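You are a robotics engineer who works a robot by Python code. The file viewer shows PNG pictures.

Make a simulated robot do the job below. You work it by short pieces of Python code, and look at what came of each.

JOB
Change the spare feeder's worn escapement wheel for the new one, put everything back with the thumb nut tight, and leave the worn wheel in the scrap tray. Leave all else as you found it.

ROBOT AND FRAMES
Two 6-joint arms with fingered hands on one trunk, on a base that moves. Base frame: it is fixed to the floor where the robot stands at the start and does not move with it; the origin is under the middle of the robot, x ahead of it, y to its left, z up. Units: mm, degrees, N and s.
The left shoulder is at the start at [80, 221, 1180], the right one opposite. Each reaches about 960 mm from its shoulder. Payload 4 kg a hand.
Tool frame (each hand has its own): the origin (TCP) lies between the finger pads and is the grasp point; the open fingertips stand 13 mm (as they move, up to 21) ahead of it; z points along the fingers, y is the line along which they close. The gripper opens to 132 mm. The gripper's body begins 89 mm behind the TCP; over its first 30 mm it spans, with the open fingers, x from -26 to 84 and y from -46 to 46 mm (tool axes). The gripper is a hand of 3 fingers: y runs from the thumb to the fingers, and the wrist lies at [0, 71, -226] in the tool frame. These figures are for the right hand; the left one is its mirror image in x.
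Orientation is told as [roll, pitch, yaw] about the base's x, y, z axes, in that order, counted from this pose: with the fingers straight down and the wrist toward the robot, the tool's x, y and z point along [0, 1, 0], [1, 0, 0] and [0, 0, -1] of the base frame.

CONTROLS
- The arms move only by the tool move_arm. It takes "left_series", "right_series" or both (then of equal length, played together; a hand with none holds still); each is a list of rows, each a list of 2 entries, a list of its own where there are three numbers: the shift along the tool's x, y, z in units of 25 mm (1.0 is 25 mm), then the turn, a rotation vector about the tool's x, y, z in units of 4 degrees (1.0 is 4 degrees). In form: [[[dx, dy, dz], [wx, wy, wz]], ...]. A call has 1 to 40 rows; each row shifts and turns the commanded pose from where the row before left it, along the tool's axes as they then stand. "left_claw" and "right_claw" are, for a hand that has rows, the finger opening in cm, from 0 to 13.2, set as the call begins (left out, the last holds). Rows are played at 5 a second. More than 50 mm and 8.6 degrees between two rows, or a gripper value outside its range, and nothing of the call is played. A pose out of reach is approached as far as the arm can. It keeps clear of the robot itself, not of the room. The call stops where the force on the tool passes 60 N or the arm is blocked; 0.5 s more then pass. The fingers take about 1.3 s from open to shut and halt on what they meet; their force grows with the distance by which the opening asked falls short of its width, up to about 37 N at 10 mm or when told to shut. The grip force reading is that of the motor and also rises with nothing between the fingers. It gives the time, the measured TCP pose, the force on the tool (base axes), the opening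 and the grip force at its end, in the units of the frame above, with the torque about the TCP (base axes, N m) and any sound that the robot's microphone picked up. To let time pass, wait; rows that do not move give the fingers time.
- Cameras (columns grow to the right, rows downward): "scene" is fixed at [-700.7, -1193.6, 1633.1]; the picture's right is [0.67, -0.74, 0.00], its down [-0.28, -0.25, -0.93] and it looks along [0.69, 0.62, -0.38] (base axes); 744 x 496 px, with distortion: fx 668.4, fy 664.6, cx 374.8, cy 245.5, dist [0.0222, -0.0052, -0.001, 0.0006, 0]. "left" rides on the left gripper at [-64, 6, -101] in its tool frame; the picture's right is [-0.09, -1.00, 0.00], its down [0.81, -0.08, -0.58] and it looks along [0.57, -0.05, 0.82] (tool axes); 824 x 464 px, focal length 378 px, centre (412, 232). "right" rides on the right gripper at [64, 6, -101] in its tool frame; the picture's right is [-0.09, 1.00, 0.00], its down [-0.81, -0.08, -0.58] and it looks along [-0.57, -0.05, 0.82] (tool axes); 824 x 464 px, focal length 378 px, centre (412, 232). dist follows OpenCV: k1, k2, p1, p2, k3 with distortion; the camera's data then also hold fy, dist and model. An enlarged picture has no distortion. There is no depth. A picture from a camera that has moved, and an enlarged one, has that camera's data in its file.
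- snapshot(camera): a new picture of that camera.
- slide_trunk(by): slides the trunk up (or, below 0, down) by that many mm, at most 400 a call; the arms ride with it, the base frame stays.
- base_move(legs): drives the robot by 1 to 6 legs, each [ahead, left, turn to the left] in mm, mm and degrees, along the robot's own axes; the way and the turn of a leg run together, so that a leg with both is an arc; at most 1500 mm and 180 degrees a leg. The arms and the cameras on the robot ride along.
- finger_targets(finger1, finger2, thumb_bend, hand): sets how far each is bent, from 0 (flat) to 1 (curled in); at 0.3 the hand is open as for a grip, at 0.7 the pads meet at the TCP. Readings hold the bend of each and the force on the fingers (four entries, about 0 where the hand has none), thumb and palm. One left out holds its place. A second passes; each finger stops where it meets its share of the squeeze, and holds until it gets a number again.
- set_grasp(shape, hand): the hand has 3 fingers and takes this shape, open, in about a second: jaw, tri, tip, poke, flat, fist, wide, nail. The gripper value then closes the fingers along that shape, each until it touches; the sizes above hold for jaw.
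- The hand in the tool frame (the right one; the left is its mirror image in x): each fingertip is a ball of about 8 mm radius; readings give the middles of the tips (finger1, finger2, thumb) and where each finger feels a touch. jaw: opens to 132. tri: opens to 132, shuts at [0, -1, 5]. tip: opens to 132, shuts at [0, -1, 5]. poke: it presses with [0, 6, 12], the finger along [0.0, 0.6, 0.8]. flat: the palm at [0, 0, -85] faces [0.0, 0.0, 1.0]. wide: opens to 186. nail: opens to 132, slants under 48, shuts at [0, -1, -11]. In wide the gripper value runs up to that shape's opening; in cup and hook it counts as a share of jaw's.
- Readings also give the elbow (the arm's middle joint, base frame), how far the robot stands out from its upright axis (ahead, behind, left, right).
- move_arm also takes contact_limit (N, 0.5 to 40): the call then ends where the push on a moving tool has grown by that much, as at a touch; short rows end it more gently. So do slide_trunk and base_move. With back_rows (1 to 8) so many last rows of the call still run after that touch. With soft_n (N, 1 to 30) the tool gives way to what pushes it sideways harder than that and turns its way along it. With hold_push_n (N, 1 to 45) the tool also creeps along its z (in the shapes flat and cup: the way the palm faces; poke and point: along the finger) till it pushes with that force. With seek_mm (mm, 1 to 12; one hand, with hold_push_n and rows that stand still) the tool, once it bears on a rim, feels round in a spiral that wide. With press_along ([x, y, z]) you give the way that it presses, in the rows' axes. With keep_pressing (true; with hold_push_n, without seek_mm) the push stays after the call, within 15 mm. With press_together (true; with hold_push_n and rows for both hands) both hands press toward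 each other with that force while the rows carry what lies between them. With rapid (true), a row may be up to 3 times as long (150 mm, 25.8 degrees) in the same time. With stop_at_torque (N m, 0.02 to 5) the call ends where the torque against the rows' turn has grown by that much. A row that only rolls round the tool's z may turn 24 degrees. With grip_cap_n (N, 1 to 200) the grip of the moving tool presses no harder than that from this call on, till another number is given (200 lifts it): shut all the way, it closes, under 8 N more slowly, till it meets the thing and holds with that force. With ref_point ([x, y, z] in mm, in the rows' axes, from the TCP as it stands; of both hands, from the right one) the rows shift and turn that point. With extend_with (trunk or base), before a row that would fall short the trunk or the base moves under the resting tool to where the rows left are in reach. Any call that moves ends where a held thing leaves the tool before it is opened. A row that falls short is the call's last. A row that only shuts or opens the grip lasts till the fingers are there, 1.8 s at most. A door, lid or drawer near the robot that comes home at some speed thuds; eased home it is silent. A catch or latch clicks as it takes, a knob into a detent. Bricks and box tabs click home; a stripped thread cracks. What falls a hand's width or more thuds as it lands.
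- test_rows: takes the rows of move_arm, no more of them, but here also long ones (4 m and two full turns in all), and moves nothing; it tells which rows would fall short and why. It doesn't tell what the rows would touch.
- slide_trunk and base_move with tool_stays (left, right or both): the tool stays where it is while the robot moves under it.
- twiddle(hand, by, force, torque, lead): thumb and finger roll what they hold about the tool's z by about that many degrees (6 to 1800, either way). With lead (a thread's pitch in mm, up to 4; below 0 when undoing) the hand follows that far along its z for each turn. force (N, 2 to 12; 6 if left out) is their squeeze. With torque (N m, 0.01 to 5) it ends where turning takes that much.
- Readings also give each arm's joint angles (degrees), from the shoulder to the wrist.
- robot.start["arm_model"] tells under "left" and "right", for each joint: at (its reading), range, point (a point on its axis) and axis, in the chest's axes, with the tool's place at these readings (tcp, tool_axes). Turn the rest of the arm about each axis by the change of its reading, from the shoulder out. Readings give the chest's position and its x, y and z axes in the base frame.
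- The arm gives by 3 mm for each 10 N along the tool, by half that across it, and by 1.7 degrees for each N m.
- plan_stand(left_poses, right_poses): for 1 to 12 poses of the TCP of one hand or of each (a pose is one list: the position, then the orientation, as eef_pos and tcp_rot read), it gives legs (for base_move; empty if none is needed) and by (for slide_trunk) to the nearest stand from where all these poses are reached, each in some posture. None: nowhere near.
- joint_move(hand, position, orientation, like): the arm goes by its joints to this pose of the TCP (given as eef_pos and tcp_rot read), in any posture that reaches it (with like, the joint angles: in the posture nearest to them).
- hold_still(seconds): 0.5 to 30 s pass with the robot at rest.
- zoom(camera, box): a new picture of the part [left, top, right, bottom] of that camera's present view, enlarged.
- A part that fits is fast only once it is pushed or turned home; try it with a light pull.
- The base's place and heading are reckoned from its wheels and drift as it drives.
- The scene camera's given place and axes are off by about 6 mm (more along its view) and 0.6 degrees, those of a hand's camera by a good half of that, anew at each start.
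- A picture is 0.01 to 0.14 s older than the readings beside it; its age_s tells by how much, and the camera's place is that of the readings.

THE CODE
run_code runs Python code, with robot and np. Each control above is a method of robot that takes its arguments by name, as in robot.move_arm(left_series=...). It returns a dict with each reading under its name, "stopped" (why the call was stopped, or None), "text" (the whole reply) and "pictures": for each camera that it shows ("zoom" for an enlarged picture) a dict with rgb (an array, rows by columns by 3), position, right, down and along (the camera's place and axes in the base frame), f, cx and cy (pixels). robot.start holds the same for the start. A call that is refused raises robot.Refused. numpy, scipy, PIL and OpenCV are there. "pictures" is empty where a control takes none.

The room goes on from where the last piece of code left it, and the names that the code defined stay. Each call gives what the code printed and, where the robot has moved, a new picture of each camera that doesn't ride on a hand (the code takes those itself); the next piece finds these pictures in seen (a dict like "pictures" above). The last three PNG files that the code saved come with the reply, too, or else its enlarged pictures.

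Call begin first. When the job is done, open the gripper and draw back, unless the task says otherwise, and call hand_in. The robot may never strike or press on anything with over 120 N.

Request:
begin()

```text
The code runs in /workdir/runs/start0.
t: 0.0
left_eef_pos: [282.0, 428.3, 649.5]
left_tcp_rot: [21.4, -19.5, -3.7]
left_ft_force: [-0.4, -0.4, 1.0]
left_torque: [0.02, -0.01, 0.0]
left_opening: 131.7
left_finger_force: 0.0
left_shape: jaw
left_bend: [0.3, 0.3, 0.3]
left_finger forces: [0.1, 0.0, 0.1, 0.0, 0.0, 0.0]
left_fingertips: [[-11.6, 74.2, 4.4], [11.7, 73.5, 5.0], [0.1, -74.8, 3.0]]
left_joint angles: [33.2, -22.9, 0.0, 128.0, -28.3, -110.6, -34.8]
left_elbow: [-11.6, 161.0, 822.8]
right_eef_pos: [274.4, -200.4, 1244.4]
right_tcp_rot: [0.0, 0.2, -0.1]
right_ft_force: [-1.2, -0.1, -0.3]
right_torque: [0.0, -0.02, 0.0]
right_opening: 131.7
right_finger_force: 0.2
right_shape: jaw
right_bend: [0.3, 0.3, 0.3]
right_finger forces: [0.1, 0.0, 0.1, 0.1, 0.1, 0.0]
right_fingertips: [[12.7, 73.5, 4.5], [-12.1, 74.0, 5.0], [0.1, -75.4, 4.4]]
right_joint angles: [-4.6, 78.8, 0.0, 126.3, -3.2, 115.0, 2.1]
right_elbow: [453.4, -192.8, 1142.6]
trunk travel left (down, up): [-433.0, 407.0]
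robot x, y, heading: [-2.8, 0.9, 0.1]
stands out: [527.0, 290.0, 448.0, 298.0]
chest position: [2.9, 0.1, 1179.6]
chest axes: [[1.0, 0.0, -0.0018], [0.0, 1.0, -0.0002], [0.0018, 0.0002, 1.0]]
at 0 s; pictures: scene
```

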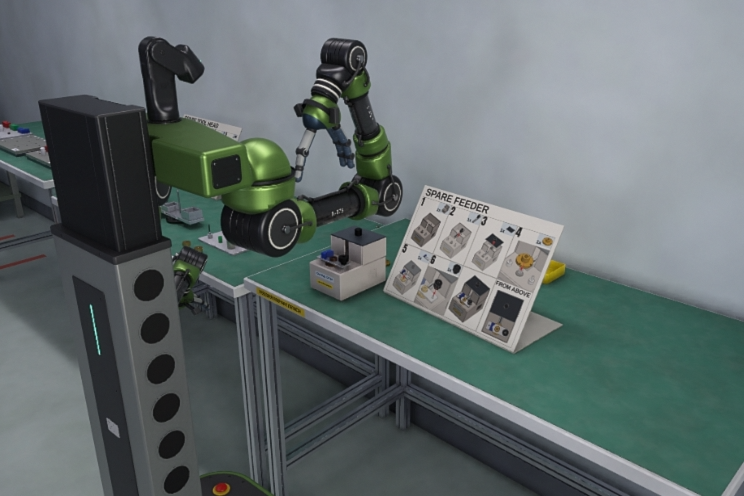

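```python
from PIL import Image
import numpy as np
def save(p,name):
    Image.fromarray(p['rgb']).save(name)
r=robot.zoom(camera='scene',box=[380,175,570,360]); save(r['pictures']['zoom'],'a.png'); print(r['pictures']['zoom']['rgb'].shape)
r=robot.zoom(camera='scene',box=[290,210,410,310]); save(r['pictures']['zoom'],'b.png')
r=robot.snapshot(camera='right'); save(r['pictures']['right'],'c.png')
print(r['text'])
print(robot.start.keys())
print(robot.start['arm_model'])
```

```text
(500, 744, 3)
taken
dict_keys(['stopped', 'text', 't', 'left_eef_pos', 'left_tcp_rot', 'left_ft_force', 'left_torque', 'left_opening', 'left_finger_force', 'left_shape', 'left_bend', 'left_finger forces', 'left_fingertips', 'left_joint angles', 'left_elbow', 'right_eef_pos', 'right_tcp_rot', 'right_ft_force', 'right_torque', 'right_opening', 'right_finger_force', 'right_shape', 'right_bend', 'right_finger forces', 'right_fingertips', 'right_joint angles', 'right_elbow', 'trunk travel left (down, up)', 'robot x, y, heading', 'stands out', 'chest position', 'chest axes', 'pictures', 'arm_model'])
{'left': {'at': [33.2, -22.91, 0.0, 128.0, -28.3, -110.56, -34.84], 'range': [[-107.0, 107.0], [-66.0, 124.0], [0.0, 0.0], [2.0, 147.0], [-164.0, 164.0], [-115.0, 115.0], [-172.0, 172.0]], 'point': [[77.7, 220.6, 103.9], [77.9, 220.6, 0.3], [41.4, 196.6, -103.4], [-14.4, 159.9, -360.0], [82.3, 223.1, -368.0], [270.1, 346.1, -307.1], [245.9, 367.3, -369.2]], 'axis': [[-0.0018, -0.0002, 1.0], [0.5475, -0.8368, 0.0008], [0.0, 0.0, 0.0], [0.5475, -0.8368, 0.0008], [-0.8075, -0.5286, -0.2619], [0.5862, -0.6692, -0.4567], [0.3456, -0.3034, 0.888]], 'slides': [False, False, False, False, False, False, False], 'tcp': [279.7, 428.2, -528.6], 'tool_axes': [[-0.0626, 0.9367, 0.3444], [0.9394, -0.0613, 0.3374], [0.3371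, 0.3446, -0.8761]]}, 'right': {'at': [-4.57, 78.79, 0.0, 126.31, -3.23, 114.99, 2.14], 'range': [[-107.0, 107.0], [-66.0, 124.0], [0.0, 0.0], [2.0, 147.0], [-164.0, 164.0], [-115.0, 115.0], [-172.0, 172.0]], 'point': [[77.7, -221.1, 103.8], [77.9, -221.1, 0.2], [187.9, -212.3, -21.4], [451.9, -191.2, -34.8], [439.7, -192.2, 80.4], [341.0, -200.1, 290.8], [296.2, -200.0, 237.1]], 'axis': [[0.0018, 0.0002, -1.0], [0.0796, -0.9968, 0.0], [0.0, 0.0, 0.0], [0.0796, -0.9968, 0.0], [-0.4244, -0.0339, 0.9048], [0.0286, -0.9993, -0.0241], [-0.6409, 0.0002, -0.7676]], 'slides': [False, False, False, False, False, False, False], 'tcp': [270.9, -200.0, 65.1], 'tool_axes': [[0.0, 1.0, 0.0002], [1.0, 0.0, 0.0024], [0.0024, 0.0002, -1.0]]}}
at 0 s; pictures: a.png, b.png, c.png
```

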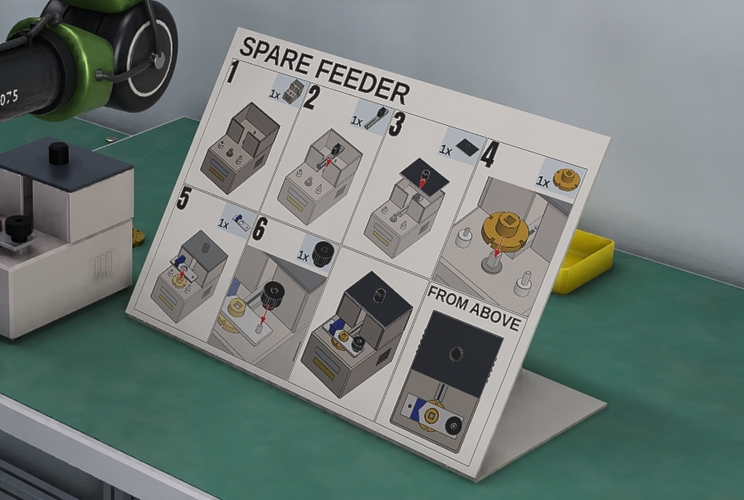

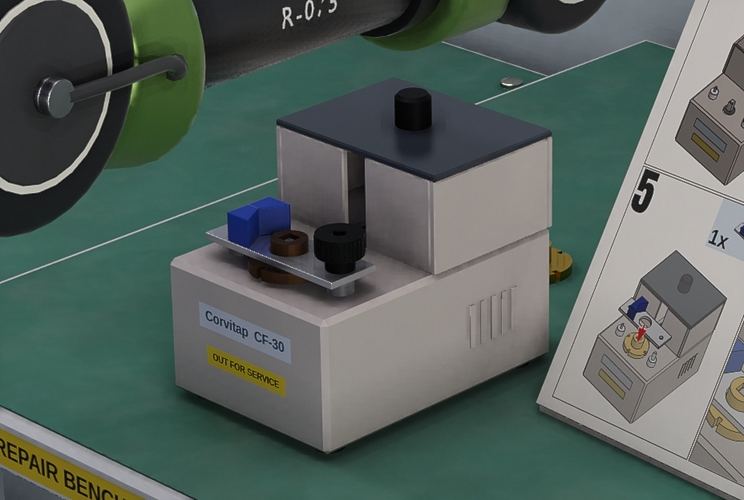

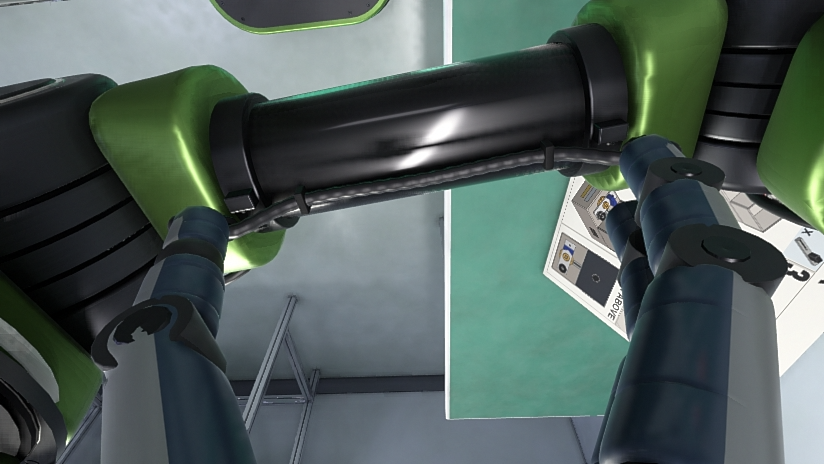

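```python
r=robot.zoom(camera='scene',box=[480,215,560,295]); save(r['pictures']['zoom'],'a.png')
r=robot.zoom(camera='scene',box=[385,235,475,320]); save(r['pictures']['zoom'],'b.png')
r=robot.zoom(camera='scene',box=[445,270,535,350]); save(r['pictures']['zoom'],'c.png')
print({k:v for k,v in r['pictures']['zoom'].items() if k!='rgb'})
print({k:v for k,v in robot.start['pictures']['scene'].items() if k!='rgb'})
```

```text
{'position': array([ -700.7, -1193.6,  1633.1]), 'right': array([ 0.668 , -0.7442,  0.    ]), 'down': array([-0.2824, -0.2535, -0.9252]), 'along': array([ 0.6885,  0.618 , -0.3795]), 'f': 4160.9, 'cx': -344.2, 'cy': -153.5, 'age_s': 0.098}
{'position': array([ -700.7, -1193.6,  1633.1]), 'right': array([ 0.668 , -0.7442,  0.    ]), 'down': array([-0.2824, -0.2535, -0.9252]), 'along': array([ 0.6885,  0.618 , -0.3795]), 'f': 668.4, 'cx': 374.8, 'cy': 245.5, 'fy': 664.6, 'dist': array([ 0.0222, -0.0052, -0.001 ,  0.0006,  0.    ]), 'model': 'radial', 'age_s': 0.098}
at 0 s; pictures: a.png, b.png, c.png
```

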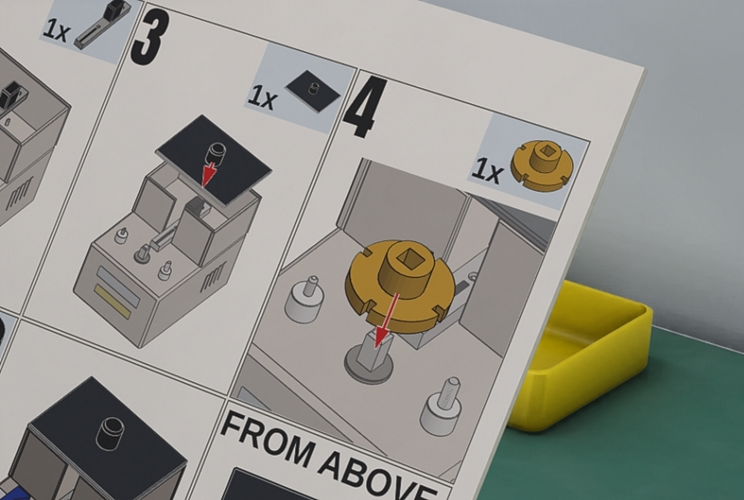

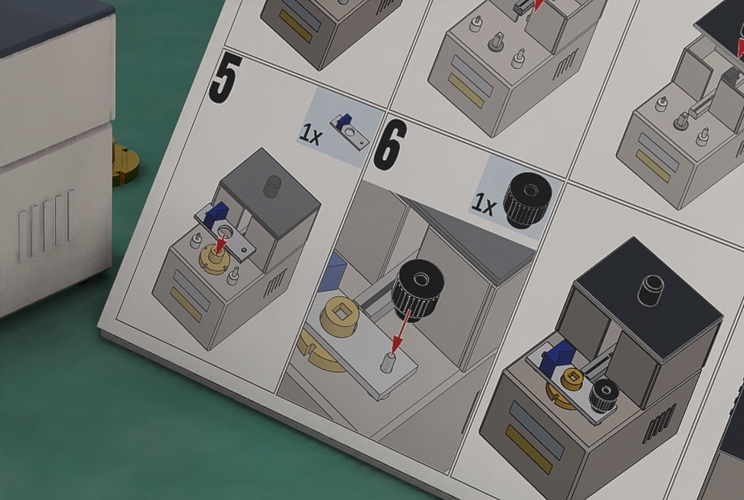

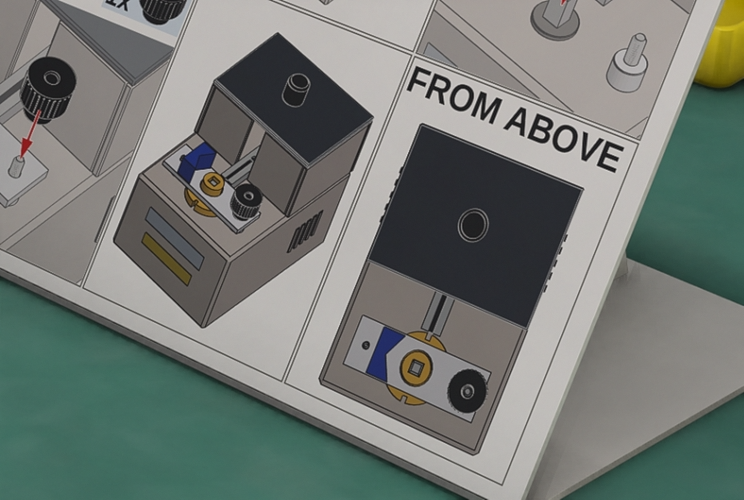

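```python
from scipy.spatial.transform import Rotation as Rot
import cv2, time
R0=np.array([[0,1,0],[1,0,0],[0,0,-1.]]).T
def rpy2R(r): return Rot.from_euler('xyz',r,degrees=True).as_matrix()@R0
def R2rpy(R): return Rot.from_matrix(R@R0.T).as_euler('xyz',degrees=True)
last=dict(robot.start)
def upd(r):
    for k,v in r.items():
        if k!='pictures': last[k]=v
    return r
def pose(h): return np.array(last[h+'_eef_pos'],float), rpy2R(last[h+'_tcp_rot'])
def ray(p,u,v):
    if 'dist' in p:
        K=np.array([[p['f'],0,p['cx']],[0,p['fy'],p['cy']],[0,0,1]])
        x,y=cv2.undistortPoints(np.array([[[u,v]]],float),K,np.array(p['dist']))[0,0]
    else: x,y=(u-p['cx'])/p['f'],(v-p['cy'])/p['f']
    d=np.array(p['along'])+x*np.array(p['right'])+y*np.array(p['down'])
    return np.array(p['position'],float), d/np.linalg.norm(d)
def onz(p,u,v,z):
    o,d=ray(p,u,v); return o+d*(z-o[2])/d[2]
def tri(*obs):
    A=np.zeros((3,3));b=np.zeros(3);rs=[]
    for p,u,v in obs:
        o,d=ray(p,u,v);M=np.eye(3)-np.outer(d,d);A+=M;b+=M@o;rs.append((o,M))
    X=np.linalg.solve(A,b)
    return X,[round(float(np.linalg.norm(M@(X-o))),2) for o,M in rs]
def proj(p,X):
    d=np.array(X,float)-p['position']; z=d@p['along']
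    return np.array([p['cx']+p['f']*(d@p['right'])/z, p['cy']+p.get('fy',p['f'])*(d@p['down'])/z]).T
np.set_printoptions(precision=2,suppress=True,linewidth=150)
r=robot.snapshot(camera='left'); save(r['pictures']['left'],'a.png')
S0=robot.start['pictures']['scene']
r=robot.snapshot(camera='right'); P=r['pictures']['right']
print({k:v for k,v in P.items() if k!='rgb'})
print(tri((S0,514,352),(P,544,273)))
for z in (800,850,900):
    print(z,onz(S0,340,301,z),onz(S0,386,282,z),onz(S0,310,288,z),onz(S0,514,352,z),onz(S0,383,292,z),onz(S0,245,280,z),onz(S0,550,280,z))
```

```text
{'position': array([ 282.1, -134.3, 1344.1]), 'right': array([ 1.  , -0.09, -0.  ]), 'down': array([-0.08, -0.81,  0.58]), 'along': array([-0.06, -0.57, -0.82]), 'f': 377.5, 'cx': 412.0, 'cy': 232.0, 'age_s': 0.121}
(array([ 458.  , -572.74,  858.84]), [6.84, 6.84])
800 [448.58 -34.38 800.  ] [623.89 -48.24 800.  ] [449.56  86.3  800.  ] [ 534.37 -526.18  800.  ] [568.78 -85.02 800.  ] [359.67 266.47 800.  ] [ 953.   -394.32  800.  ]
850 [ 379.61 -103.95  850.  ] [ 544.39 -116.98  850.  ] [380.52   9.48 850.  ] [ 460.24 -566.24  850.  ] [ 492.59 -151.55  850.  ] [296.03 178.85 850.  ] [ 853.75 -442.29  850.  ]
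900 [ 310.63 -173.52  900.  ] [ 464.89 -185.72  900.  ] [311.49 -67.33 900.  ] [ 386.12 -606.29  900.  ] [ 416.4  -218.09  900.  ] [232.39  91.22 900.  ] [ 754.5  -490.26  900.  ]
at 0 s; pictures: a.png
```

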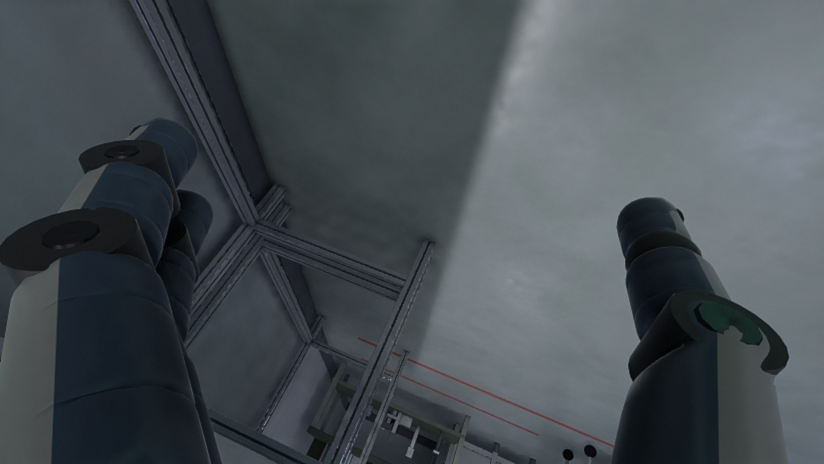

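```python
from scipy.optimize import least_squares
AM=robot.start['arm_model']
def fk(h,q,full=False):
    m=AM[h];R=np.eye(3);t=np.zeros(3);pts=[]
    for i in range(7):
        a=np.array(m['axis'][i]);p=np.array(m['point'][i])
        pts.append(R@p+t)
        if np.linalg.norm(a)<.5: continue
        Ri=Rot.from_rotvec(a/np.linalg.norm(a)*np.radians(q[i]-m['at'][i])).as_matrix()
        t=t+R@(p-Ri@p);R=R@Ri
    X=R@np.array(m['tcp'])+t; RR=R@np.array(m['tool_axes']).T
    return (X,RR,pts) if full else (X,RR)
def ik(h,X,R,chest,q0=None,n=12):
    m=AM[h];idx=[0,1,3,4,5,6];lo=np.array(m['range'])[idx,0];hi=np.array(m['range'])[idx,1]
    def f(v):
        q=np.zeros(7);q[idx]=v;x,r=fk(h,q)
        return np.r_[x+chest-X,200*Rot.from_matrix(r@R.T).as_rotvec()]
    sols=[];rng=np.random.default_rng(0)
    for k in range(n):
        v0=np.clip(np.array(q0)[idx],lo+.1,hi-.1) if (k==0 and q0 is not None) else lo+(hi-lo)*rng.random(6)
        s=least_squares(f,v0,bounds=(lo,hi),max_nfev=60)
        if s.cost<1 and not any(np.abs(s.x-o).max()<2 for o in sols): sols.append(s.x)
    return [np.insert(s,2,0) for s in sols]
t0=time.time()
for h in ('right','left'):
  for yaw in (0,45,90,135,180,225,270,315):
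    s=ik(h,np.array([405,-60,960.]),rpy2R([0,0,yaw]),np.array([-150,0,1550.]),n=6)
    print(h,yaw,[x.round(0).tolist() for x in s])
print(time.time()-t0)
```

```text
right 0 []
right 45 []
right 90 [[-26.0, 24.0, 0.0, 66.0, 143.0, 106.0, 110.0], [-26.0, 24.0, 0.0, 66.0, -37.0, -106.0, -70.0]]
right 135 [[-26.0, 15.0, 0.0, 80.0, -38.0, -82.0, -107.0], [-26.0, 15.0, 0.0, 80.0, 142.0, 82.0, 73.0]]
right 180 [[-22.0, 8.0, 0.0, 88.0, 164.0, 59.0, 25.0]]
right 225 [[-15.0, 9.0, 0.0, 87.0, -158.0, 62.0, -35.0], [-15.0, 9.0, 0.0, 87.0, 22.0, -62.0, 145.0]]
right 270 [[-11.0, 16.0, 0.0, 77.0, -141.0, 86.0, -79.0], [-11.0, 16.0, 0.0, 77.0, 39.0, -86.0, 101.0]]
right 315 [[-12.0, 26.0, 0.0, 63.0, 35.0, -110.0, 63.0]]
left 0 [[-27.0, 47.0, 0.0, 26.0, 18.0, -109.0, 27.0]]
left 45 [[-24.0, 34.0, 0.0, 50.0, 37.0, -99.0, 70.0]]
left 90 [[-24.0, 22.0, 0.0, 68.0, -143.0, 76.0, -71.0], [-24.0, 22.0, 0.0, 68.0, 37.0, -76.0, 109.0]]
left 135 [[-28.0, 16.0, 0.0, 77.0, 13.0, -56.0, 160.0]]
left 180 [[-35.0, 18.0, 0.0, 75.0, 155.0, 61.0, 41.0]]
left 225 [[-38.0, 26.0, 0.0, 63.0, 140.0, 85.0, 85.0]]
left 270 [[-36.0, 38.0, 0.0, 43.0, 148.0, 105.0, 125.0], [-36.0, 38.0, 0.0, 43.0, -32.0, -105.0, -55.0]]
left 315 [[-32.0, 54.0, 0.0, 12.0, -8.0, -105.0, -12.0]]
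10.85892939567566
at 0 s; pictures: none, as the robot has not moved
```

```python
print(onz(S0,234,292,860),onz(S0,245,280,860),onz(S0,55,183,860),onz(S0,600,462,860))
r=upd(robot.base_move(legs=[[-170,0,0]])); print(r['text'])
```

```text
[218.36 123.71 860.  ] [283.3  161.32 860.  ] [ 345.43 1434.07  860.  ] [ 232.82 -868.16  860.  ]
t: 2.4
left_eef_pos: [115.8, 426.2, 651.0]
left_tcp_rot: [21.4, -19.4, -3.9]
left_ft_force: [-0.4, 0.5, -0.2]
left_torque: [0.01, 0.01, 0.03]
left_opening: 131.7
left_finger_force: 0.1
left_shape: jaw
left_bend: [0.3, 0.3, 0.3]
left_finger forces: [0.1, 0.1, 0.1, 0.1, 0.0, 0.1]
left_fingertips: [[-11.6, 74.2, 4.4], [11.7, 73.5, 5.0], [0.1, -74.8, 3.0]]
left_joint angles: [33.1, -22.9, 0.0, 128.0, -28.3, -110.6, -34.8]
left_elbow: [-178.8, 159.5, 820.4]
right_eef_pos: [107.0, -200.7, 1244.0]
right_tcp_rot: [0.0, 0.1, -0.2]
right_ft_force: [-0.3, -0.3, -0.5]
right_torque: [0.01, 0.0, 0.03]
right_opening: 131.7
right_finger_force: 0.0
right_shape: jaw
right_bend: [0.3, 0.3, 0.3]
right_finger forces: [0.0, 0.0, 0.0, 0.0, 0.1, 0.0]
right_fingertips: [[12.7, 73.5, 4.5], [-12.1, 74.0, 5.0], [0.1, -75.4, 4.4]]
right_joint angles: [-4.6, 78.7, 0.0, 126.4, -3.3, 114.9, 2.2]
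right_elbow: [286.2, -191.8, 1143.7]
trunk travel left (down, up): [-433.0, 407.0]
robot x, y, heading: [-164.5, -4.9, -0.2]
stands out: [527.0, 290.0, 447.0, 298.0]
chest position: [-165.2, -0.3, 1180.0]
chest axes: [[1.0, -0.0032, -0.0017], [0.0032, 1.0, -0.0002], [0.0017, 0.0002, 1.0]]
at 2 s; pictures: scene
```

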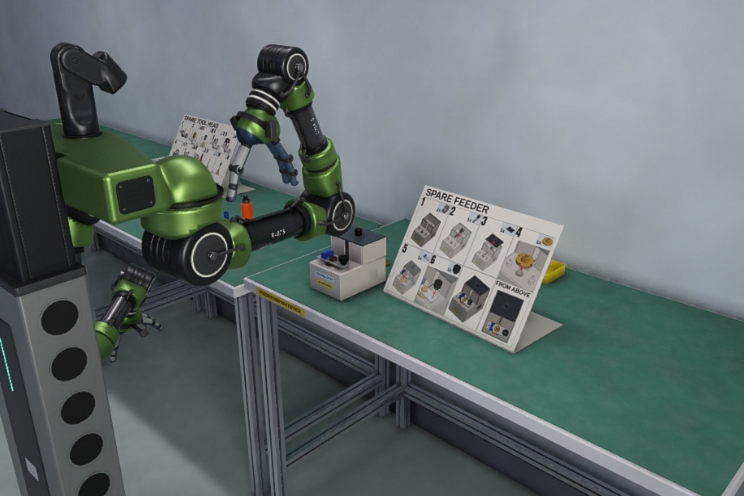

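```python
r=robot.snapshot(camera='right'); P2=r['pictures']['right']; save(P2,'a.png')
r=robot.snapshot(camera='left'); save(r['pictures']['left'],'b.png')
for z in (800,820,840,860,880):
    print(z,onz(P,447,416,z),onz(P,447,200,z),onz(S0,600,455,z),onz(S0,400,352,z),onz(S0,245,280,z),onz(S0,234,290,z),onz(S0,55,180,z))
```

```text
800 [  281.14 -1123.97   800.  ] [ 308.8  -455.76  800.  ] [ 323.5  -834.58  800.  ] [ 354.48 -326.39  800.  ] [359.67 266.47 800.  ] [297.53 236.33 800.  ] [ 446.51 1681.97  800.  ]
820 [  281.18 -1087.59   820.  ] [ 307.82 -443.95  820.  ] [ 298.91 -843.2   820.  ] [ 329.15 -347.21  820.  ] [334.21 231.42 820.  ] [273.56 202.   820.  ] [ 418.97 1612.94  820.  ]
840 [  281.21 -1051.21   840.  ] [ 306.83 -432.13  840.  ] [ 274.33 -851.82  840.  ] [ 303.82 -368.02  840.  ] [308.75 196.37 840.  ] [249.6  167.68 840.  ] [ 391.42 1543.91  840.  ]
860 [  281.25 -1014.83   860.  ] [ 305.85 -420.31  860.  ] [ 249.74 -860.43  860.  ] [ 278.49 -388.84  860.  ] [283.3  161.32 860.  ] [225.63 133.35 860.  ] [ 363.88 1474.87  860.  ]
880 [ 281.28 -978.46  880.  ] [ 304.87 -408.5   880.  ] [ 225.15 -869.05  880.  ] [ 253.16 -409.66  880.  ] [257.84 126.27 880.  ] [201.67  99.02 880.  ] [ 336.34 1405.84  880.  ]
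at 2 s; pictures: a.png, b.png
```

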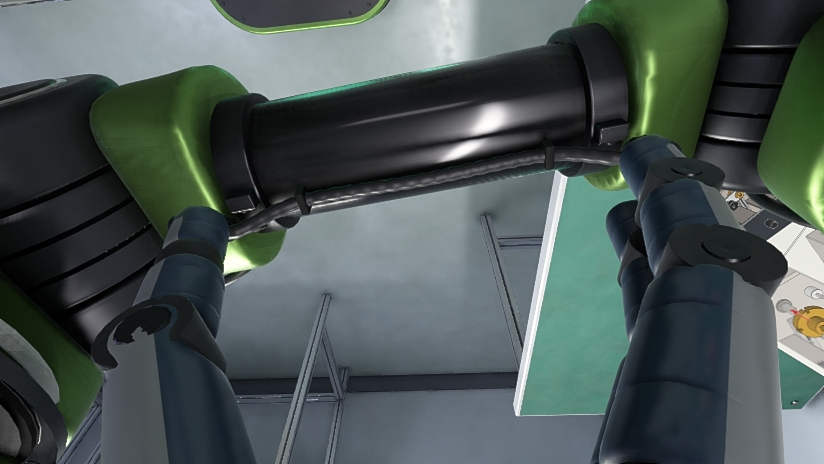

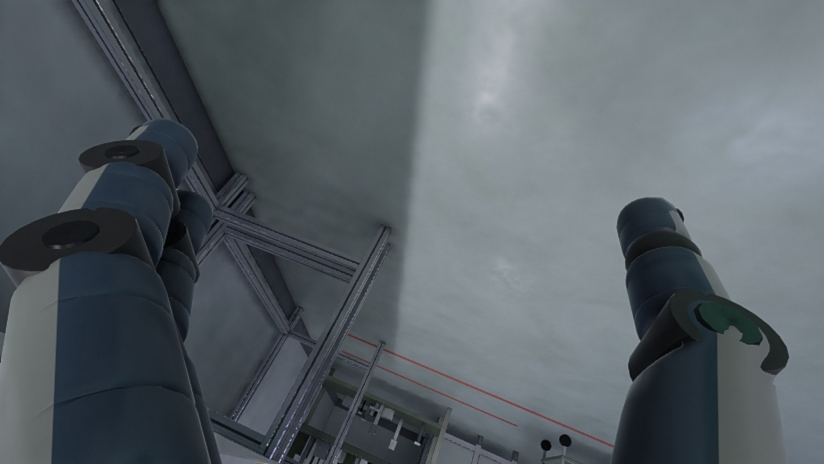

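```python
r=upd(robot.slide_trunk(by=360)); print(r['text'])
```

```text
t: 7.3
left_eef_pos: [116.8, 427.4, 1007.3]
left_tcp_rot: [21.4, -19.4, -3.9]
left_ft_force: [-0.3, -0.8, -0.4]
left_torque: [0.01, -0.01, -0.02]
left_opening: 131.7
left_finger_force: 0.1
left_shape: jaw
left_bend: [0.3, 0.3, 0.3]
left_finger forces: [0.0, 0.0, 0.0, 0.1, 0.0, 0.0]
left_fingertips: [[-11.6, 74.2, 4.4], [11.7, 73.5, 5.0], [0.1, -74.8, 3.0]]
left_joint angles: [33.2, -23.0, 0.0, 127.8, -28.3, -110.4, -34.8]
left_elbow: [-176.6, 158.8, 1181.5]
right_eef_pos: [107.3, -200.0, 1602.6]
right_tcp_rot: [0.0, 0.1, -0.2]
right_ft_force: [0.3, -0.1, 0.0]
right_torque: [0.02, 0.0, 0.02]
right_opening: 131.7
right_finger_force: 0.1
right_shape: jaw
right_bend: [0.3, 0.3, 0.3]
right_finger forces: [0.0, 0.0, 0.0, 0.1, 0.0, 0.1]
right_fingertips: [[12.7, 73.5, 4.5], [-12.1, 74.0, 5.0], [0.1, -75.4, 4.4]]
right_joint angles: [-4.6, 78.6, 0.0, 126.6, -3.3, 114.9, 2.2]
right_elbow: [288.2, -193.2, 1505.0]
trunk travel left (down, up): [-793.0, 47.0]
robot x, y, heading: [-164.5, -4.9, -0.2]
stands out: [527.0, 290.0, 448.0, 298.0]
chest position: [-165.5, -0.5, 1540.6]
chest axes: [[1.0, -0.0032, -0.0018], [0.0032, 1.0, -0.0002], [0.0018, 0.0001, 1.0]]
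at 7 s; pictures: scene
```

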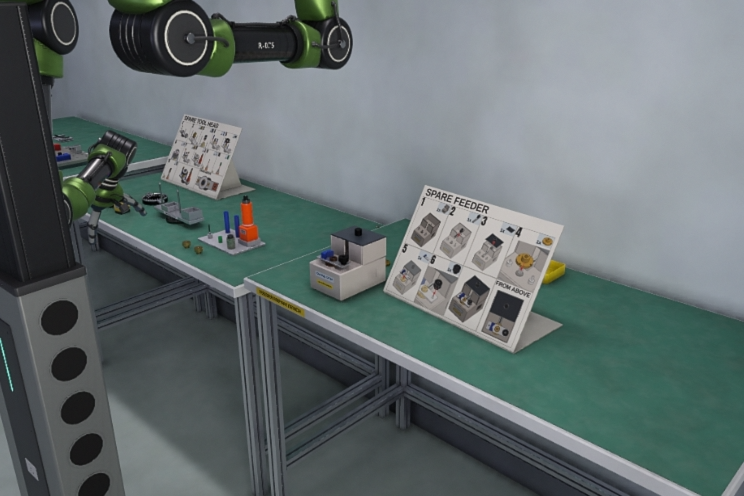

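```python
def chest(): return np.array(last['chest position'])
X=np.array([380,-110,1230.]);o=[0,0,125]
s=ik('right',X,rpy2R(o),chest(),n=8);print([x.round(0).tolist() for x in s])
q=[x for x in s if x[5]<0][0]
r=upd(robot.joint_move(hand='right',position=X.tolist(),orientation=o,like=q.tolist()));print(r['text'])
r=robot.snapshot(camera='right'); P3=r['pictures']['right']; save(P3,'a.png')
```

```text
[]
Traceback (most recent call last):
  File "code8", line 5, in <module>
    q=[x for x in s if x[5]<0][0]
      ~~~~~~~~~~~~~~~~~~~~~~~~^^^
IndexError: list index out of range
at 7 s; pictures: none, as the robot has not moved
```

```python
for X,o in [([380,-110,1130.],[0,0,135]),([380,-110,1130.],[0,0,170]),([380,-110,1200.],[0,0,170]),([350,-110,1200.],[0,-20,130]),([350,-110,1150.],[0,-15,110])]:
    s=ik('right',np.array(X),rpy2R(o),chest(),n=6);print(X,o,[x.round(0).tolist() for x in s])
```

```text
[380, -110, 1130.0] [0, 0, 135] [[-21.0, 17.0, 0.0, 108.0, -37.0, -103.0, -129.0], [-21.0, 17.0, 0.0, 108.0, 143.0, 103.0, 51.0]]
[380, -110, 1130.0] [0, 0, 170] [[-17.0, 13.0, 0.0, 114.0, 163.0, 90.0, 22.0]]
[380, -110, 1200.0] [0, 0, 170] [[-17.0, 19.0, 0.0, 119.0, 163.0, 100.0, 18.0]]
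[350, -110, 1200.0] [0, -20, 130] []
[350, -110, 1150.0] [0, -15, 110] []
at 7 s; pictures: none, as the robot has not moved
```

```python
def RL(yaw,fwd=0,left=0):
    # fingers lean forward (+x) by fwd, to the left (+y) by left
    return Rot.from_euler('y',-fwd,degrees=True).as_matrix()@Rot.from_euler('x',left,degrees=True).as_matrix()@rpy2R([0,0,yaw])
X=np.array([420,-120,1170.]);R=RL(150,12,-10)
s=ik('right',X,R,chest(),n=10);print([x.round(0).tolist() for x in s])
q=[x for x in s if x[5]<0][0]
r=upd(robot.joint_move(hand='right',position=X.tolist(),orientation=R2rpy(R).tolist(),like=q.tolist()));print(r['text'])
r=robot.snapshot(camera='right'); P3=r['pictures']['right']; save(P3,'a.png')
```

```text
[[-24.0, 17.0, 0.0, 110.0, 137.0, 89.0, 39.0], [-24.0, 17.0, 0.0, 110.0, -43.0, -89.0, -141.0]]
t: 14.2
left_eef_pos: [116.9, 427.4, 1009.1]
left_tcp_rot: [21.4, -19.4, -3.9]
left_ft_force: [-0.8, 0.7, -0.3]
left_torque: [0.03, 0.0, 0.03]
left_opening: 131.7
left_finger_force: 0.0
left_shape: jaw
left_bend: [0.3, 0.3, 0.3]
left_finger forces: [0.0, 0.1, 0.0, 0.1, 0.1, 0.1]
left_fingertips: [[-11.6, 74.2, 4.4], [11.7, 73.5, 5.0], [0.1, -74.8, 3.0]]
left_joint angles: [33.1, -22.9, 0.0, 127.9, -28.3, -110.6, -34.7]
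left_elbow: [-182.5, 160.0, 1178.0]
right_eef_pos: [421.8, -118.9, 1169.2]
right_tcp_rot: [2.3, 15.2, 149.2]
right_ft_force: [0.0, -0.4, -0.2]
right_torque: [-0.01, 0.05, 0.02]
right_opening: 131.7
right_finger_force: 0.1
right_shape: jaw
right_bend: [0.3, 0.3, 0.3]
right_finger forces: [0.0, 0.1, 0.1, 0.0, 0.0, 0.0]
right_fingertips: [[12.7, 73.5, 4.5], [-12.1, 74.0, 5.0], [0.1, -75.4, 4.4]]
right_joint angles: [-23.7, 16.6, 0.0, 111.0, -43.2, -89.2, -141.3]
right_elbow: [42.9, -163.6, 1189.7]
trunk travel left (down, up): [-793.0, 47.0]
robot x, y, heading: [-164.4, -4.9, -0.2]
stands out: [666.0, 290.0, 448.0, 315.0]
chest position: [-165.9, -0.0, 1540.6]
chest axes: [[1.0, -0.0032, -0.0015], [0.0032, 1.0, -0.0005], [0.0015, 0.0005, 1.0]]
at 14 s; pictures: scene, a.png
```

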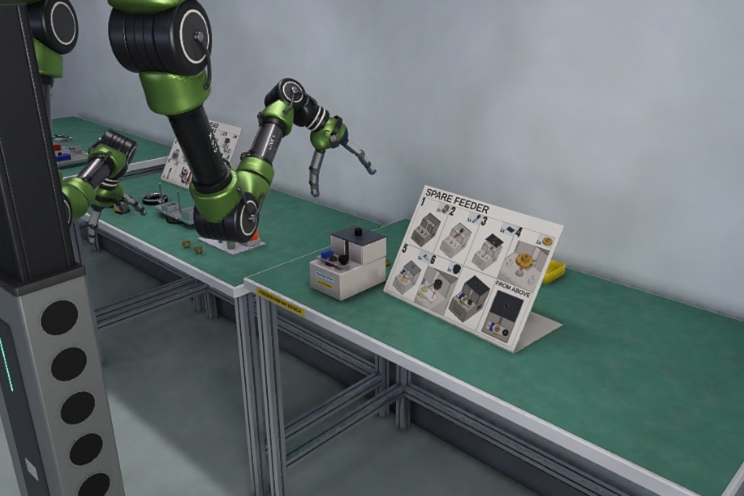

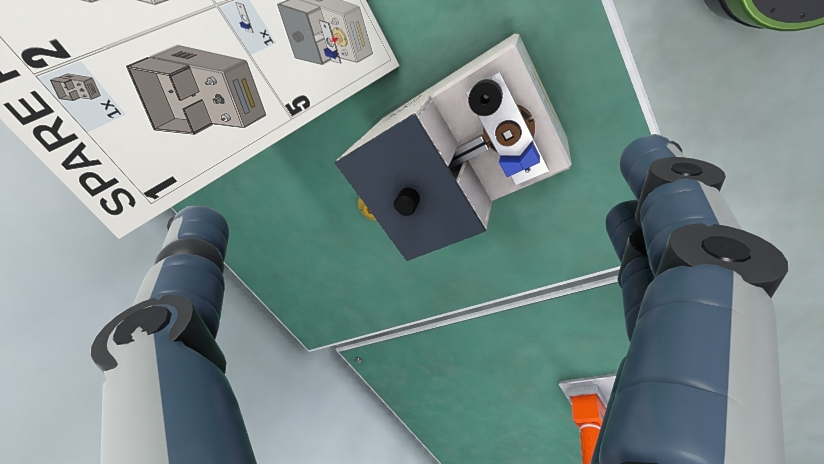

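```python
r=robot.zoom(camera='right',box=[410,60,600,200]); Z1=r['pictures']['zoom']; save(Z1,'a.png')
r=robot.zoom(camera='scene',box=[305,235,375,285]); Z2=r['pictures']['zoom']; save(Z2,'b.png')
r=robot.zoom(camera='right',box=[100,20,280,150]); save(r['pictures']['zoom'],'c.png')
print('card corner',tri((P3,398,67),(S0,383,292)))
print('card top',tri((P3,120,238),(S0,425,185)))
print('knob',tri((P3,406,203),(S0,358,229)))
print('bench corner',tri((P3,310,350),(S0,407,218)))
print('new wheel',onz(P3,368,208,840),onz(S0,386,263,840))
```

```text
card corner (array([ 504.1 , -156.96,  851.82]), [12.28, 12.28])
card top (array([ 627.78, -178.57, 1124.38]), [4.37, 4.37])
knob (array([ 505.95,  -66.24, 1006.57]), [11.83, 11.83])
bench corner (array([948.55, 135.37, 870.51]), [6.15, 6.15])
new wheel [669.67 -41.82 840.  ] [658.74 -17.58 840.  ]
at 14 s; pictures: a.png, b.png, c.png
```

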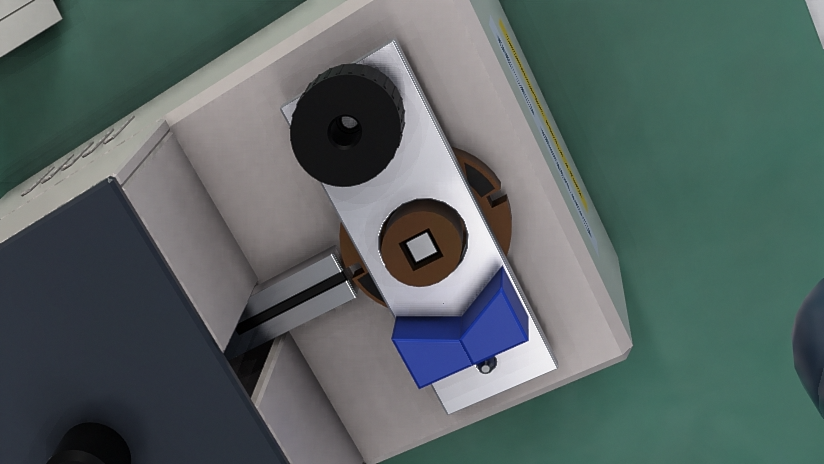

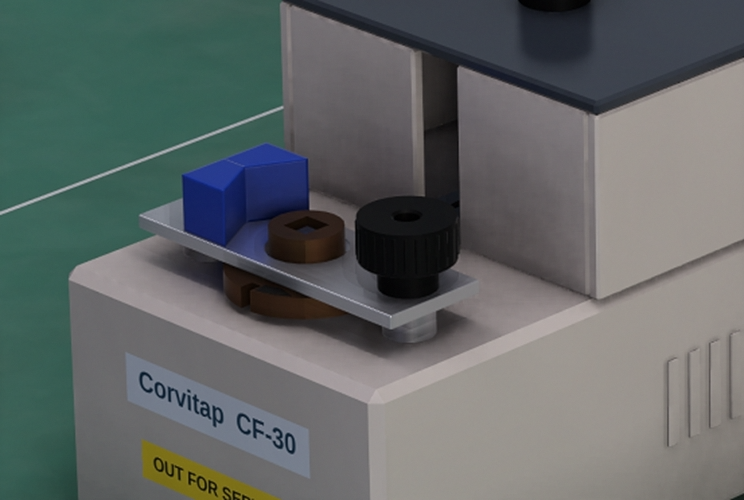

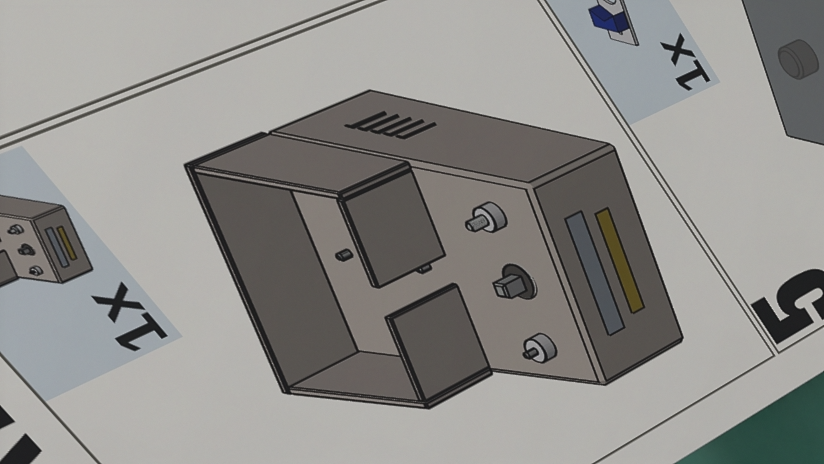

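```python
def rows_to(X0,Ra,X,R,step=30,ang=6,n=None):
    rv=Rot.from_matrix(Ra.T@R).as_rotvec()
    if n is None: n=int(max(1,np.ceil(np.linalg.norm(X-X0)/step),np.ceil(np.degrees(np.linalg.norm(rv))/ang)))
    rows=[];Rc=Ra.copy()
    for i in range(n):
        d=Rc.T@((X-X0)/n)
        rows.append([(d/25).tolist(),(np.degrees(rv)/n/4).tolist()])
        Rc=Rc@Rot.from_rotvec(rv/n).as_matrix()
    return rows
ZERO=[[0,0,0],[0,0,0]]
def brief(h='right',r=None):
    r=r or last
    print('t',r['t'],h,'pos',r[h+'_eef_pos'],'rot',r[h+'_tcp_rot'],'F',r[h+'_ft_force'],'T',r[h+'_torque'],'open',r[h+'_opening'],'grip',r[h+'_finger_force'],'q',r[h+'_joint angles'],'stopped',r['stopped'])
    extra=[l for l in r['text'].split('\n') if not (l.startswith(('left_','right_','t:','trunk travel','robot x','stands out','chest ')))]
    if extra: print('   ',extra)
def goto(h,X,R=None,step=30,ang=6,claw=None,quiet=False,still=0,**kw):
    X0,Ra=pose(h)
    if R is None: R=Ra
    rows=rows_to(X0,Ra,np.array(X,float),R,step,ang)+[ZERO]*still
    a={h+'_series':rows}
    if claw is not None: a[h+'_claw']=claw
    r=upd(robot.move_arm(**a,**kw))
    if not quiet or r['stopped']: brief(h,r)
    return r
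def test(h,X,R):
    X0,Ra=pose(h)
    r=robot.test_rows(**{h+'_series':rows_to(X0,Ra,np.array(X,float),R)});print(r['text'])
V={}
def snap(h,name=None,f=None):
    r=robot.snapshot(camera=h);p=r['pictures'][h];p['tcp']=pose(h);p['hand']=h
    if name: V[name]=p
    if f: save(p,f)
    return p
def zoomat(h,X,half=60,name=None,f=None):
    p=snap(h);u,v=proj(p,X)
    W,H=824,464;hw=half*W/H
    u=np.clip(u,hw,W-hw);v=np.clip(v,half,H-half)
    r=robot.zoom(camera=h,box=[int(u-hw),int(v-half),int(u+hw),int(v+half)]);z=r['pictures']['zoom'];z['tcp']=pose(h);z['hand']=h
    if name: V[name]=z
    if f: save(z,f)
    return z
Z1['tcp']=pose('right');Z1['hand']='right';V['z1']=Z1
P3['tcp']=pose('right');P3['hand']='right';V['p3']=P3
C=onz(Z1,422,245,945);print(C)
for X,R in [([400,-90,1100],RL(180,0,0)),([400,-60,1080],RL(110,10,0))]:
    test('right',X,R)
```

```text
[430.69 -65.63 945.  ]
every row is in reach
right fingertips at the last pose, as now bent (base frame): [[324.0, -103.0, 1096.0], [324.0, -79.0, 1095.0], [473.0, -91.0, 1097.0]]
every row is in reach
right fingertips at the last pose, as now bent (base frame): [[363.0, 4.0, 1069.0], [385.0, 12.0, 1073.0], [424.0, -132.0, 1081.0]]
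at 14 s; pictures: scene
```

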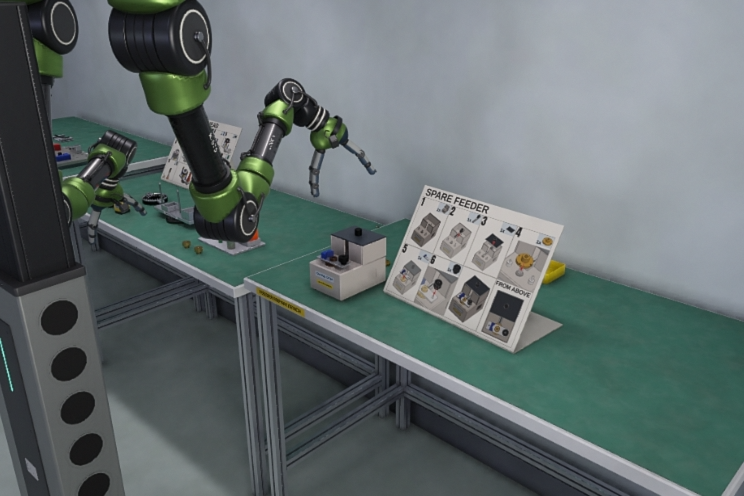

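```python
goto('right',[410,-90,1100],RL(178,0,0))
snap('right','p4','a.png');zoomat('right',C,70,'z4','b.png')
goto('right',[400,-60,1080],RL(110,10,0))
snap('right','p5');zoomat('right',C,80,'z5','c.png')
```

```text
t 15.9 right pos [408.7, -90.8, 1101.2] rot [0.4, -0.2, 178.0] F [-0.3, 0.7, -0.3] T [0.01, 0.02, -0.03] open 131.7 grip 0.1 q [-17.6, 14.6, 0.0, 105.9, -12.7, -82.5, -163.4] stopped None
    ["right joints allow a turn about the tool's z of: [70.0, 0.0]"]
t 18.8 right pos [400.3, -59.6, 1080.0] rot [-9.7, 3.7, 109.9] F [0.6, 0.0, 0.1] T [-0.02, 0.0, 0.01] open 131.7 grip 0.0 q [-28.5, 17.8, 0.0, 96.0, -46.7, -105.2, -94.7] stopped None
    ["right joints allow a turn about the tool's z of: [10.0, -80.0]"]
at 19 s; pictures: scene, a.png, b.png, c.png
```

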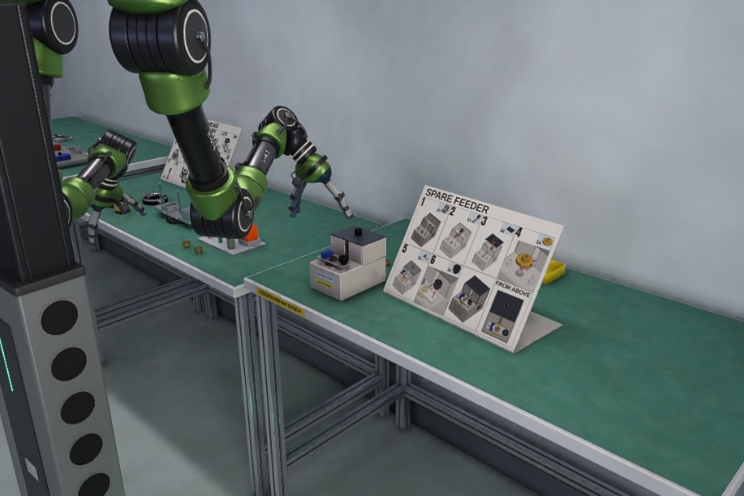

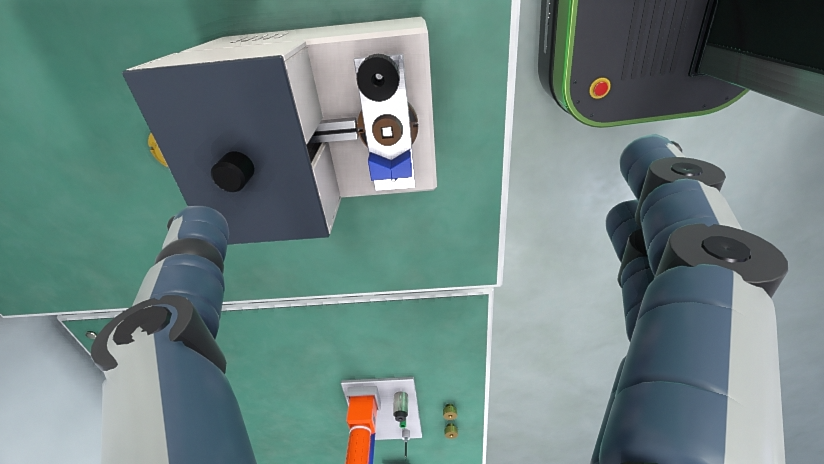

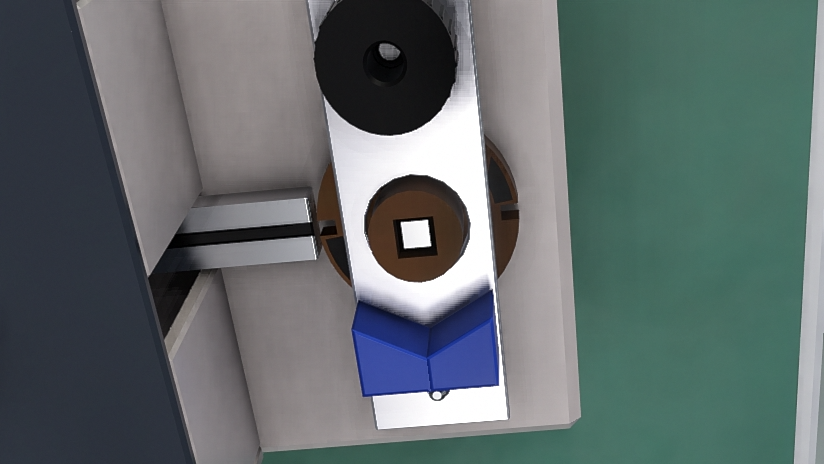

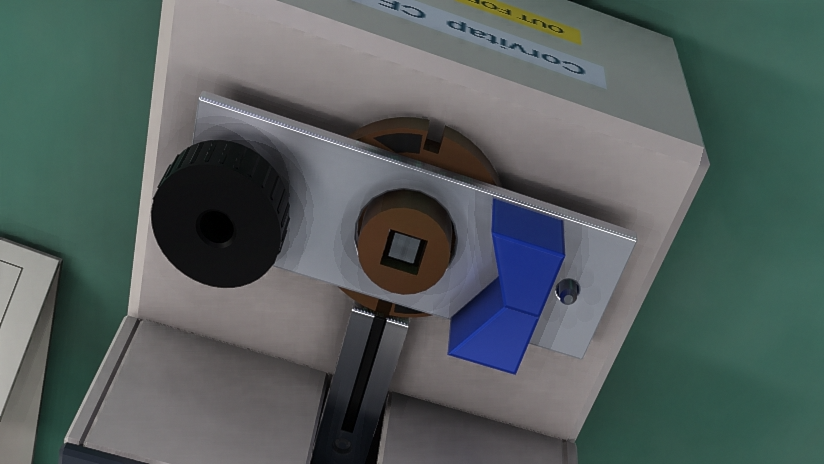

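```python
OBS={
'shaft':{'z1':(421.5,246),'z4':(416,233.5),'z5':(404,247.5)},
'nut':{'z1':(345,131),'z4':(385,63),'z5':(215,226)},
'pin':{'z1':(485,368),'z4':(437,396),'z5':(568,298)},
'pFL':{'z1':(556,368),'z4':(509,418),'z5':(636,241)},
'pBL':{'z1':(449,413),'z4':(377,429),'z5':(583,358)},
'pFR':{'z1':(394,42),'z5':(200,99)},
'bBL':{'z1':(419,387),'z4':(363,396),'z5':(516,373)},
'bFL':{'z1':(528,341),'z4':(498,384),'z5':(564,253)},
'bBR':{'z1':(392,340),'z4':(352,328),'z5':(448,354)},
'bFR':{'z4':(497,319),'z5':(493,232)},
'bV':{'z1':(461,338),'z4':(428,357),'z5':(502,305)},
'hub':{'z4':(417,236),'z5':(403,250)},
'knob':{'p3':(406,203),'p4':(229,175)},
'lidFL':{'p3':(486,230),'p4':(330,236)},
'lidFR':{'p3':(415,114),'p4':(284,56)},
'lidBR':{'p3':(336,162),'p4':(124,72)},
}
for k,o in OBS.items(): print(k,*tri(*[(V[n],*uv) for n,uv in o.items()]))
goto('right',[330,-220,1120],RL(150,0,0))
X=np.array([560,120,1200.]);R=RL(215,20,-10)
s=ik('left',X,R,chest(),n=10);print([x.round(0).tolist() for x in s])
```

```text
shaft [429.57 -67.9  953.18] [0.45, 0.84, 0.85]
nut [ 428.24 -104.73  967.68] [0.44, 0.62, 0.6]
pin [430.93 -31.21 953.75] [0.37, 0.75, 0.57]
pFL [416.23 -21.42 950.22] [0.54, 1.22, 0.84]
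pBL [446.33 -22.18 949.19] [0.49, 0.93, 0.85]
pFR [ 412.31 -112.78  950.58] [0.62, 0.62]
bBL [445.24 -38.46 964.41] [0.3, 0.77, 0.72]
bFL [416.5  -37.26 964.27] [0.82, 1.01, 0.46]
bBR [444.66 -53.71 964.73] [0.63, 1.14, 0.68]
bFR [415.17 -52.77 965.99] [0.96, 0.96]
bV [429.84 -46.1  965.82] [0.67, 0.88, 0.61]
hub [429.56 -68.08 954.66] [0.78, 0.78]
knob [520.86 -70.74 999.51] [0.4, 0.4]
lidFL [478.09 -11.21 987.08] [0.63, 0.63]
lidFR [ 470.24 -128.04  995.49] [0.62, 0.62]
lidBR [ 562.56 -130.38  983.88] [0.08, 0.08]
t 20.7 right pos [329.7, -221.6, 1118.4] rot [-0.3, -0.2, 149.9] F [-0.1, -0.1, -0.3] T [0.0, 0.02, 0.03] open 131.7 grip 0.1 q [-5.7, 3.6, 0.0, 123.7, -21.6, -92.8, -152.1] stopped None
    ["right joints allow a turn about the tool's z of: [40.0, -20.0]"]
[[-11.0, 30.0, 0.0, 94.0, -23.0, -75.0, -132.0], [-11.0, 30.0, 0.0, 94.0, 157.0, 75.0, 48.0]]
at 21 s; pictures: scene
```

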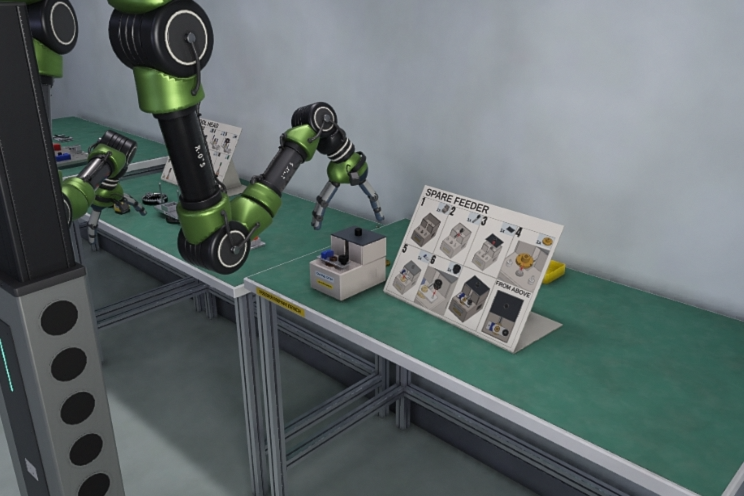

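```python
def jpath(h,q1,n=8):
    q0=np.array(last[h+'_joint angles'])
    for a in np.linspace(0,1,n+1):
        x,R,p=fk(h,q0+(np.array(q1)-q0)*a,True)
        c=chest();print(round(a,2),(x+c).round(),'f',(x+c+R@[0,80,10]).round(),'th',(x+c+R@[0,-80,10]).round(),'wr',(p[5]+c).round(),'el',(p[3]+c).round())
X=np.array([330,230,1150.]);R=RL(215,15,0)
s=ik('left',X,R,chest(),n=10);print([x.round(0).tolist() for x in s])
for q in s: jpath('left',q);print()
```

```text
[[-6.0, -3.0, 0.0, 133.0, -26.0, -83.0, -144.0], [-6.0, -3.0, 0.0, 133.0, 154.0, 83.0, 36.0]]
0.0 [ 114.  428. 1011.] f [ 193.  426. 1029.] th [ 42. 436. 975.] wr [ 105.  346. 1232.] el [-180.  160. 1179.]
0.12 [ 162.  407. 1024.] f [ 236.  380. 1043.] th [ 97. 437. 988.] wr [ 126.  335. 1246.] el [-171.  176. 1175.]
0.25 [ 201.  380. 1039.] f [ 263.  332. 1057.] th [ 149.  431. 1003.] wr [ 145.  321. 1260.] el [-160.  189. 1171.]
0.38 [ 233.  352. 1054.] f [ 276.  285. 1069.] th [ 199.  417. 1022.] wr [ 163.  304. 1275.] el [-148.  201. 1168.]
0.5 [ 258.  323. 1071.] f [ 279.  246. 1080.] th [ 246.  398. 1043.] wr [ 179.  285. 1290.] el [-133.  209. 1166.]
0.62 [ 278.  296. 1088.] f [ 274.  216. 1090.] th [ 289.  374. 1067.] wr [ 192.  263. 1305.] el [-118.  216. 1164.]
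0.75 [ 296.  272. 1106.] f [ 269.  197. 1099.] th [ 329.  345. 1094.] wr [ 203.  240. 1321.] el [-102.  220. 1163.]
0.88 [ 313.  251. 1126.] f [ 266.  187. 1109.] th [ 364.  312. 1124.] wr [ 211.  215. 1337.] el [ -86.  220. 1163.]
1.0 [ 330.  230. 1150.] f [ 269.  184. 1123.] th [ 396.  276. 1157.] wr [ 216.  189. 1353.] el [ -70.  219. 1164.]

0.0 [ 114.  428. 1011.] f [ 193.  426. 1029.] th [ 42. 436. 975.] wr [ 105.  346. 1232.] el [-180.  160. 1179.]
0.12 [ 273.  392. 1071.] f [ 326.  382. 1131.] th [ 238.  407. 1000.] wr [ 126.  335. 1246.] el [-171.  176. 1175.]
0.25 [ 372.  341. 1196.] f [ 379.  346. 1277.] th [ 384.  339. 1117.] wr [ 145.  321. 1260.] el [-160.  189. 1171.]
0.38 [ 391.  326. 1332.] f [ 357.  361. 1396.] th [ 442.  296. 1277.] wr [ 163.  304. 1275.] el [-148.  201. 1168.]
0.5 [ 366.  363. 1411.] f [ 312.  420. 1430.] th [ 432.  317. 1405.] wr [ 179.  285. 1290.] el [-134.  209. 1166.]
0.62 [ 344.  416. 1402.] f [ 292.  467. 1368.] th [ 406.  382. 1441.] wr [ 192.  263. 1305.] el [-118.  216. 1164.]
0.75 [ 349.  426. 1320.] f [ 303.  443. 1256.] th [ 403.  426. 1380.] wr [ 203.  240. 1321.] el [-103.  220. 1163.]
0.88 [ 357.  358. 1218.] f [ 309.  334. 1158.] th [ 415.  392. 1264.] wr [ 211.  215. 1337.] el [ -86.  220. 1163.]
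1.0 [ 330.  230. 1150.] f [ 269.  184. 1123.] th [ 396.  276. 1157.] wr [ 216.  189. 1353.] el [ -70.  219. 1164.]
at 21 s; pictures: none, as the robot has not moved
```

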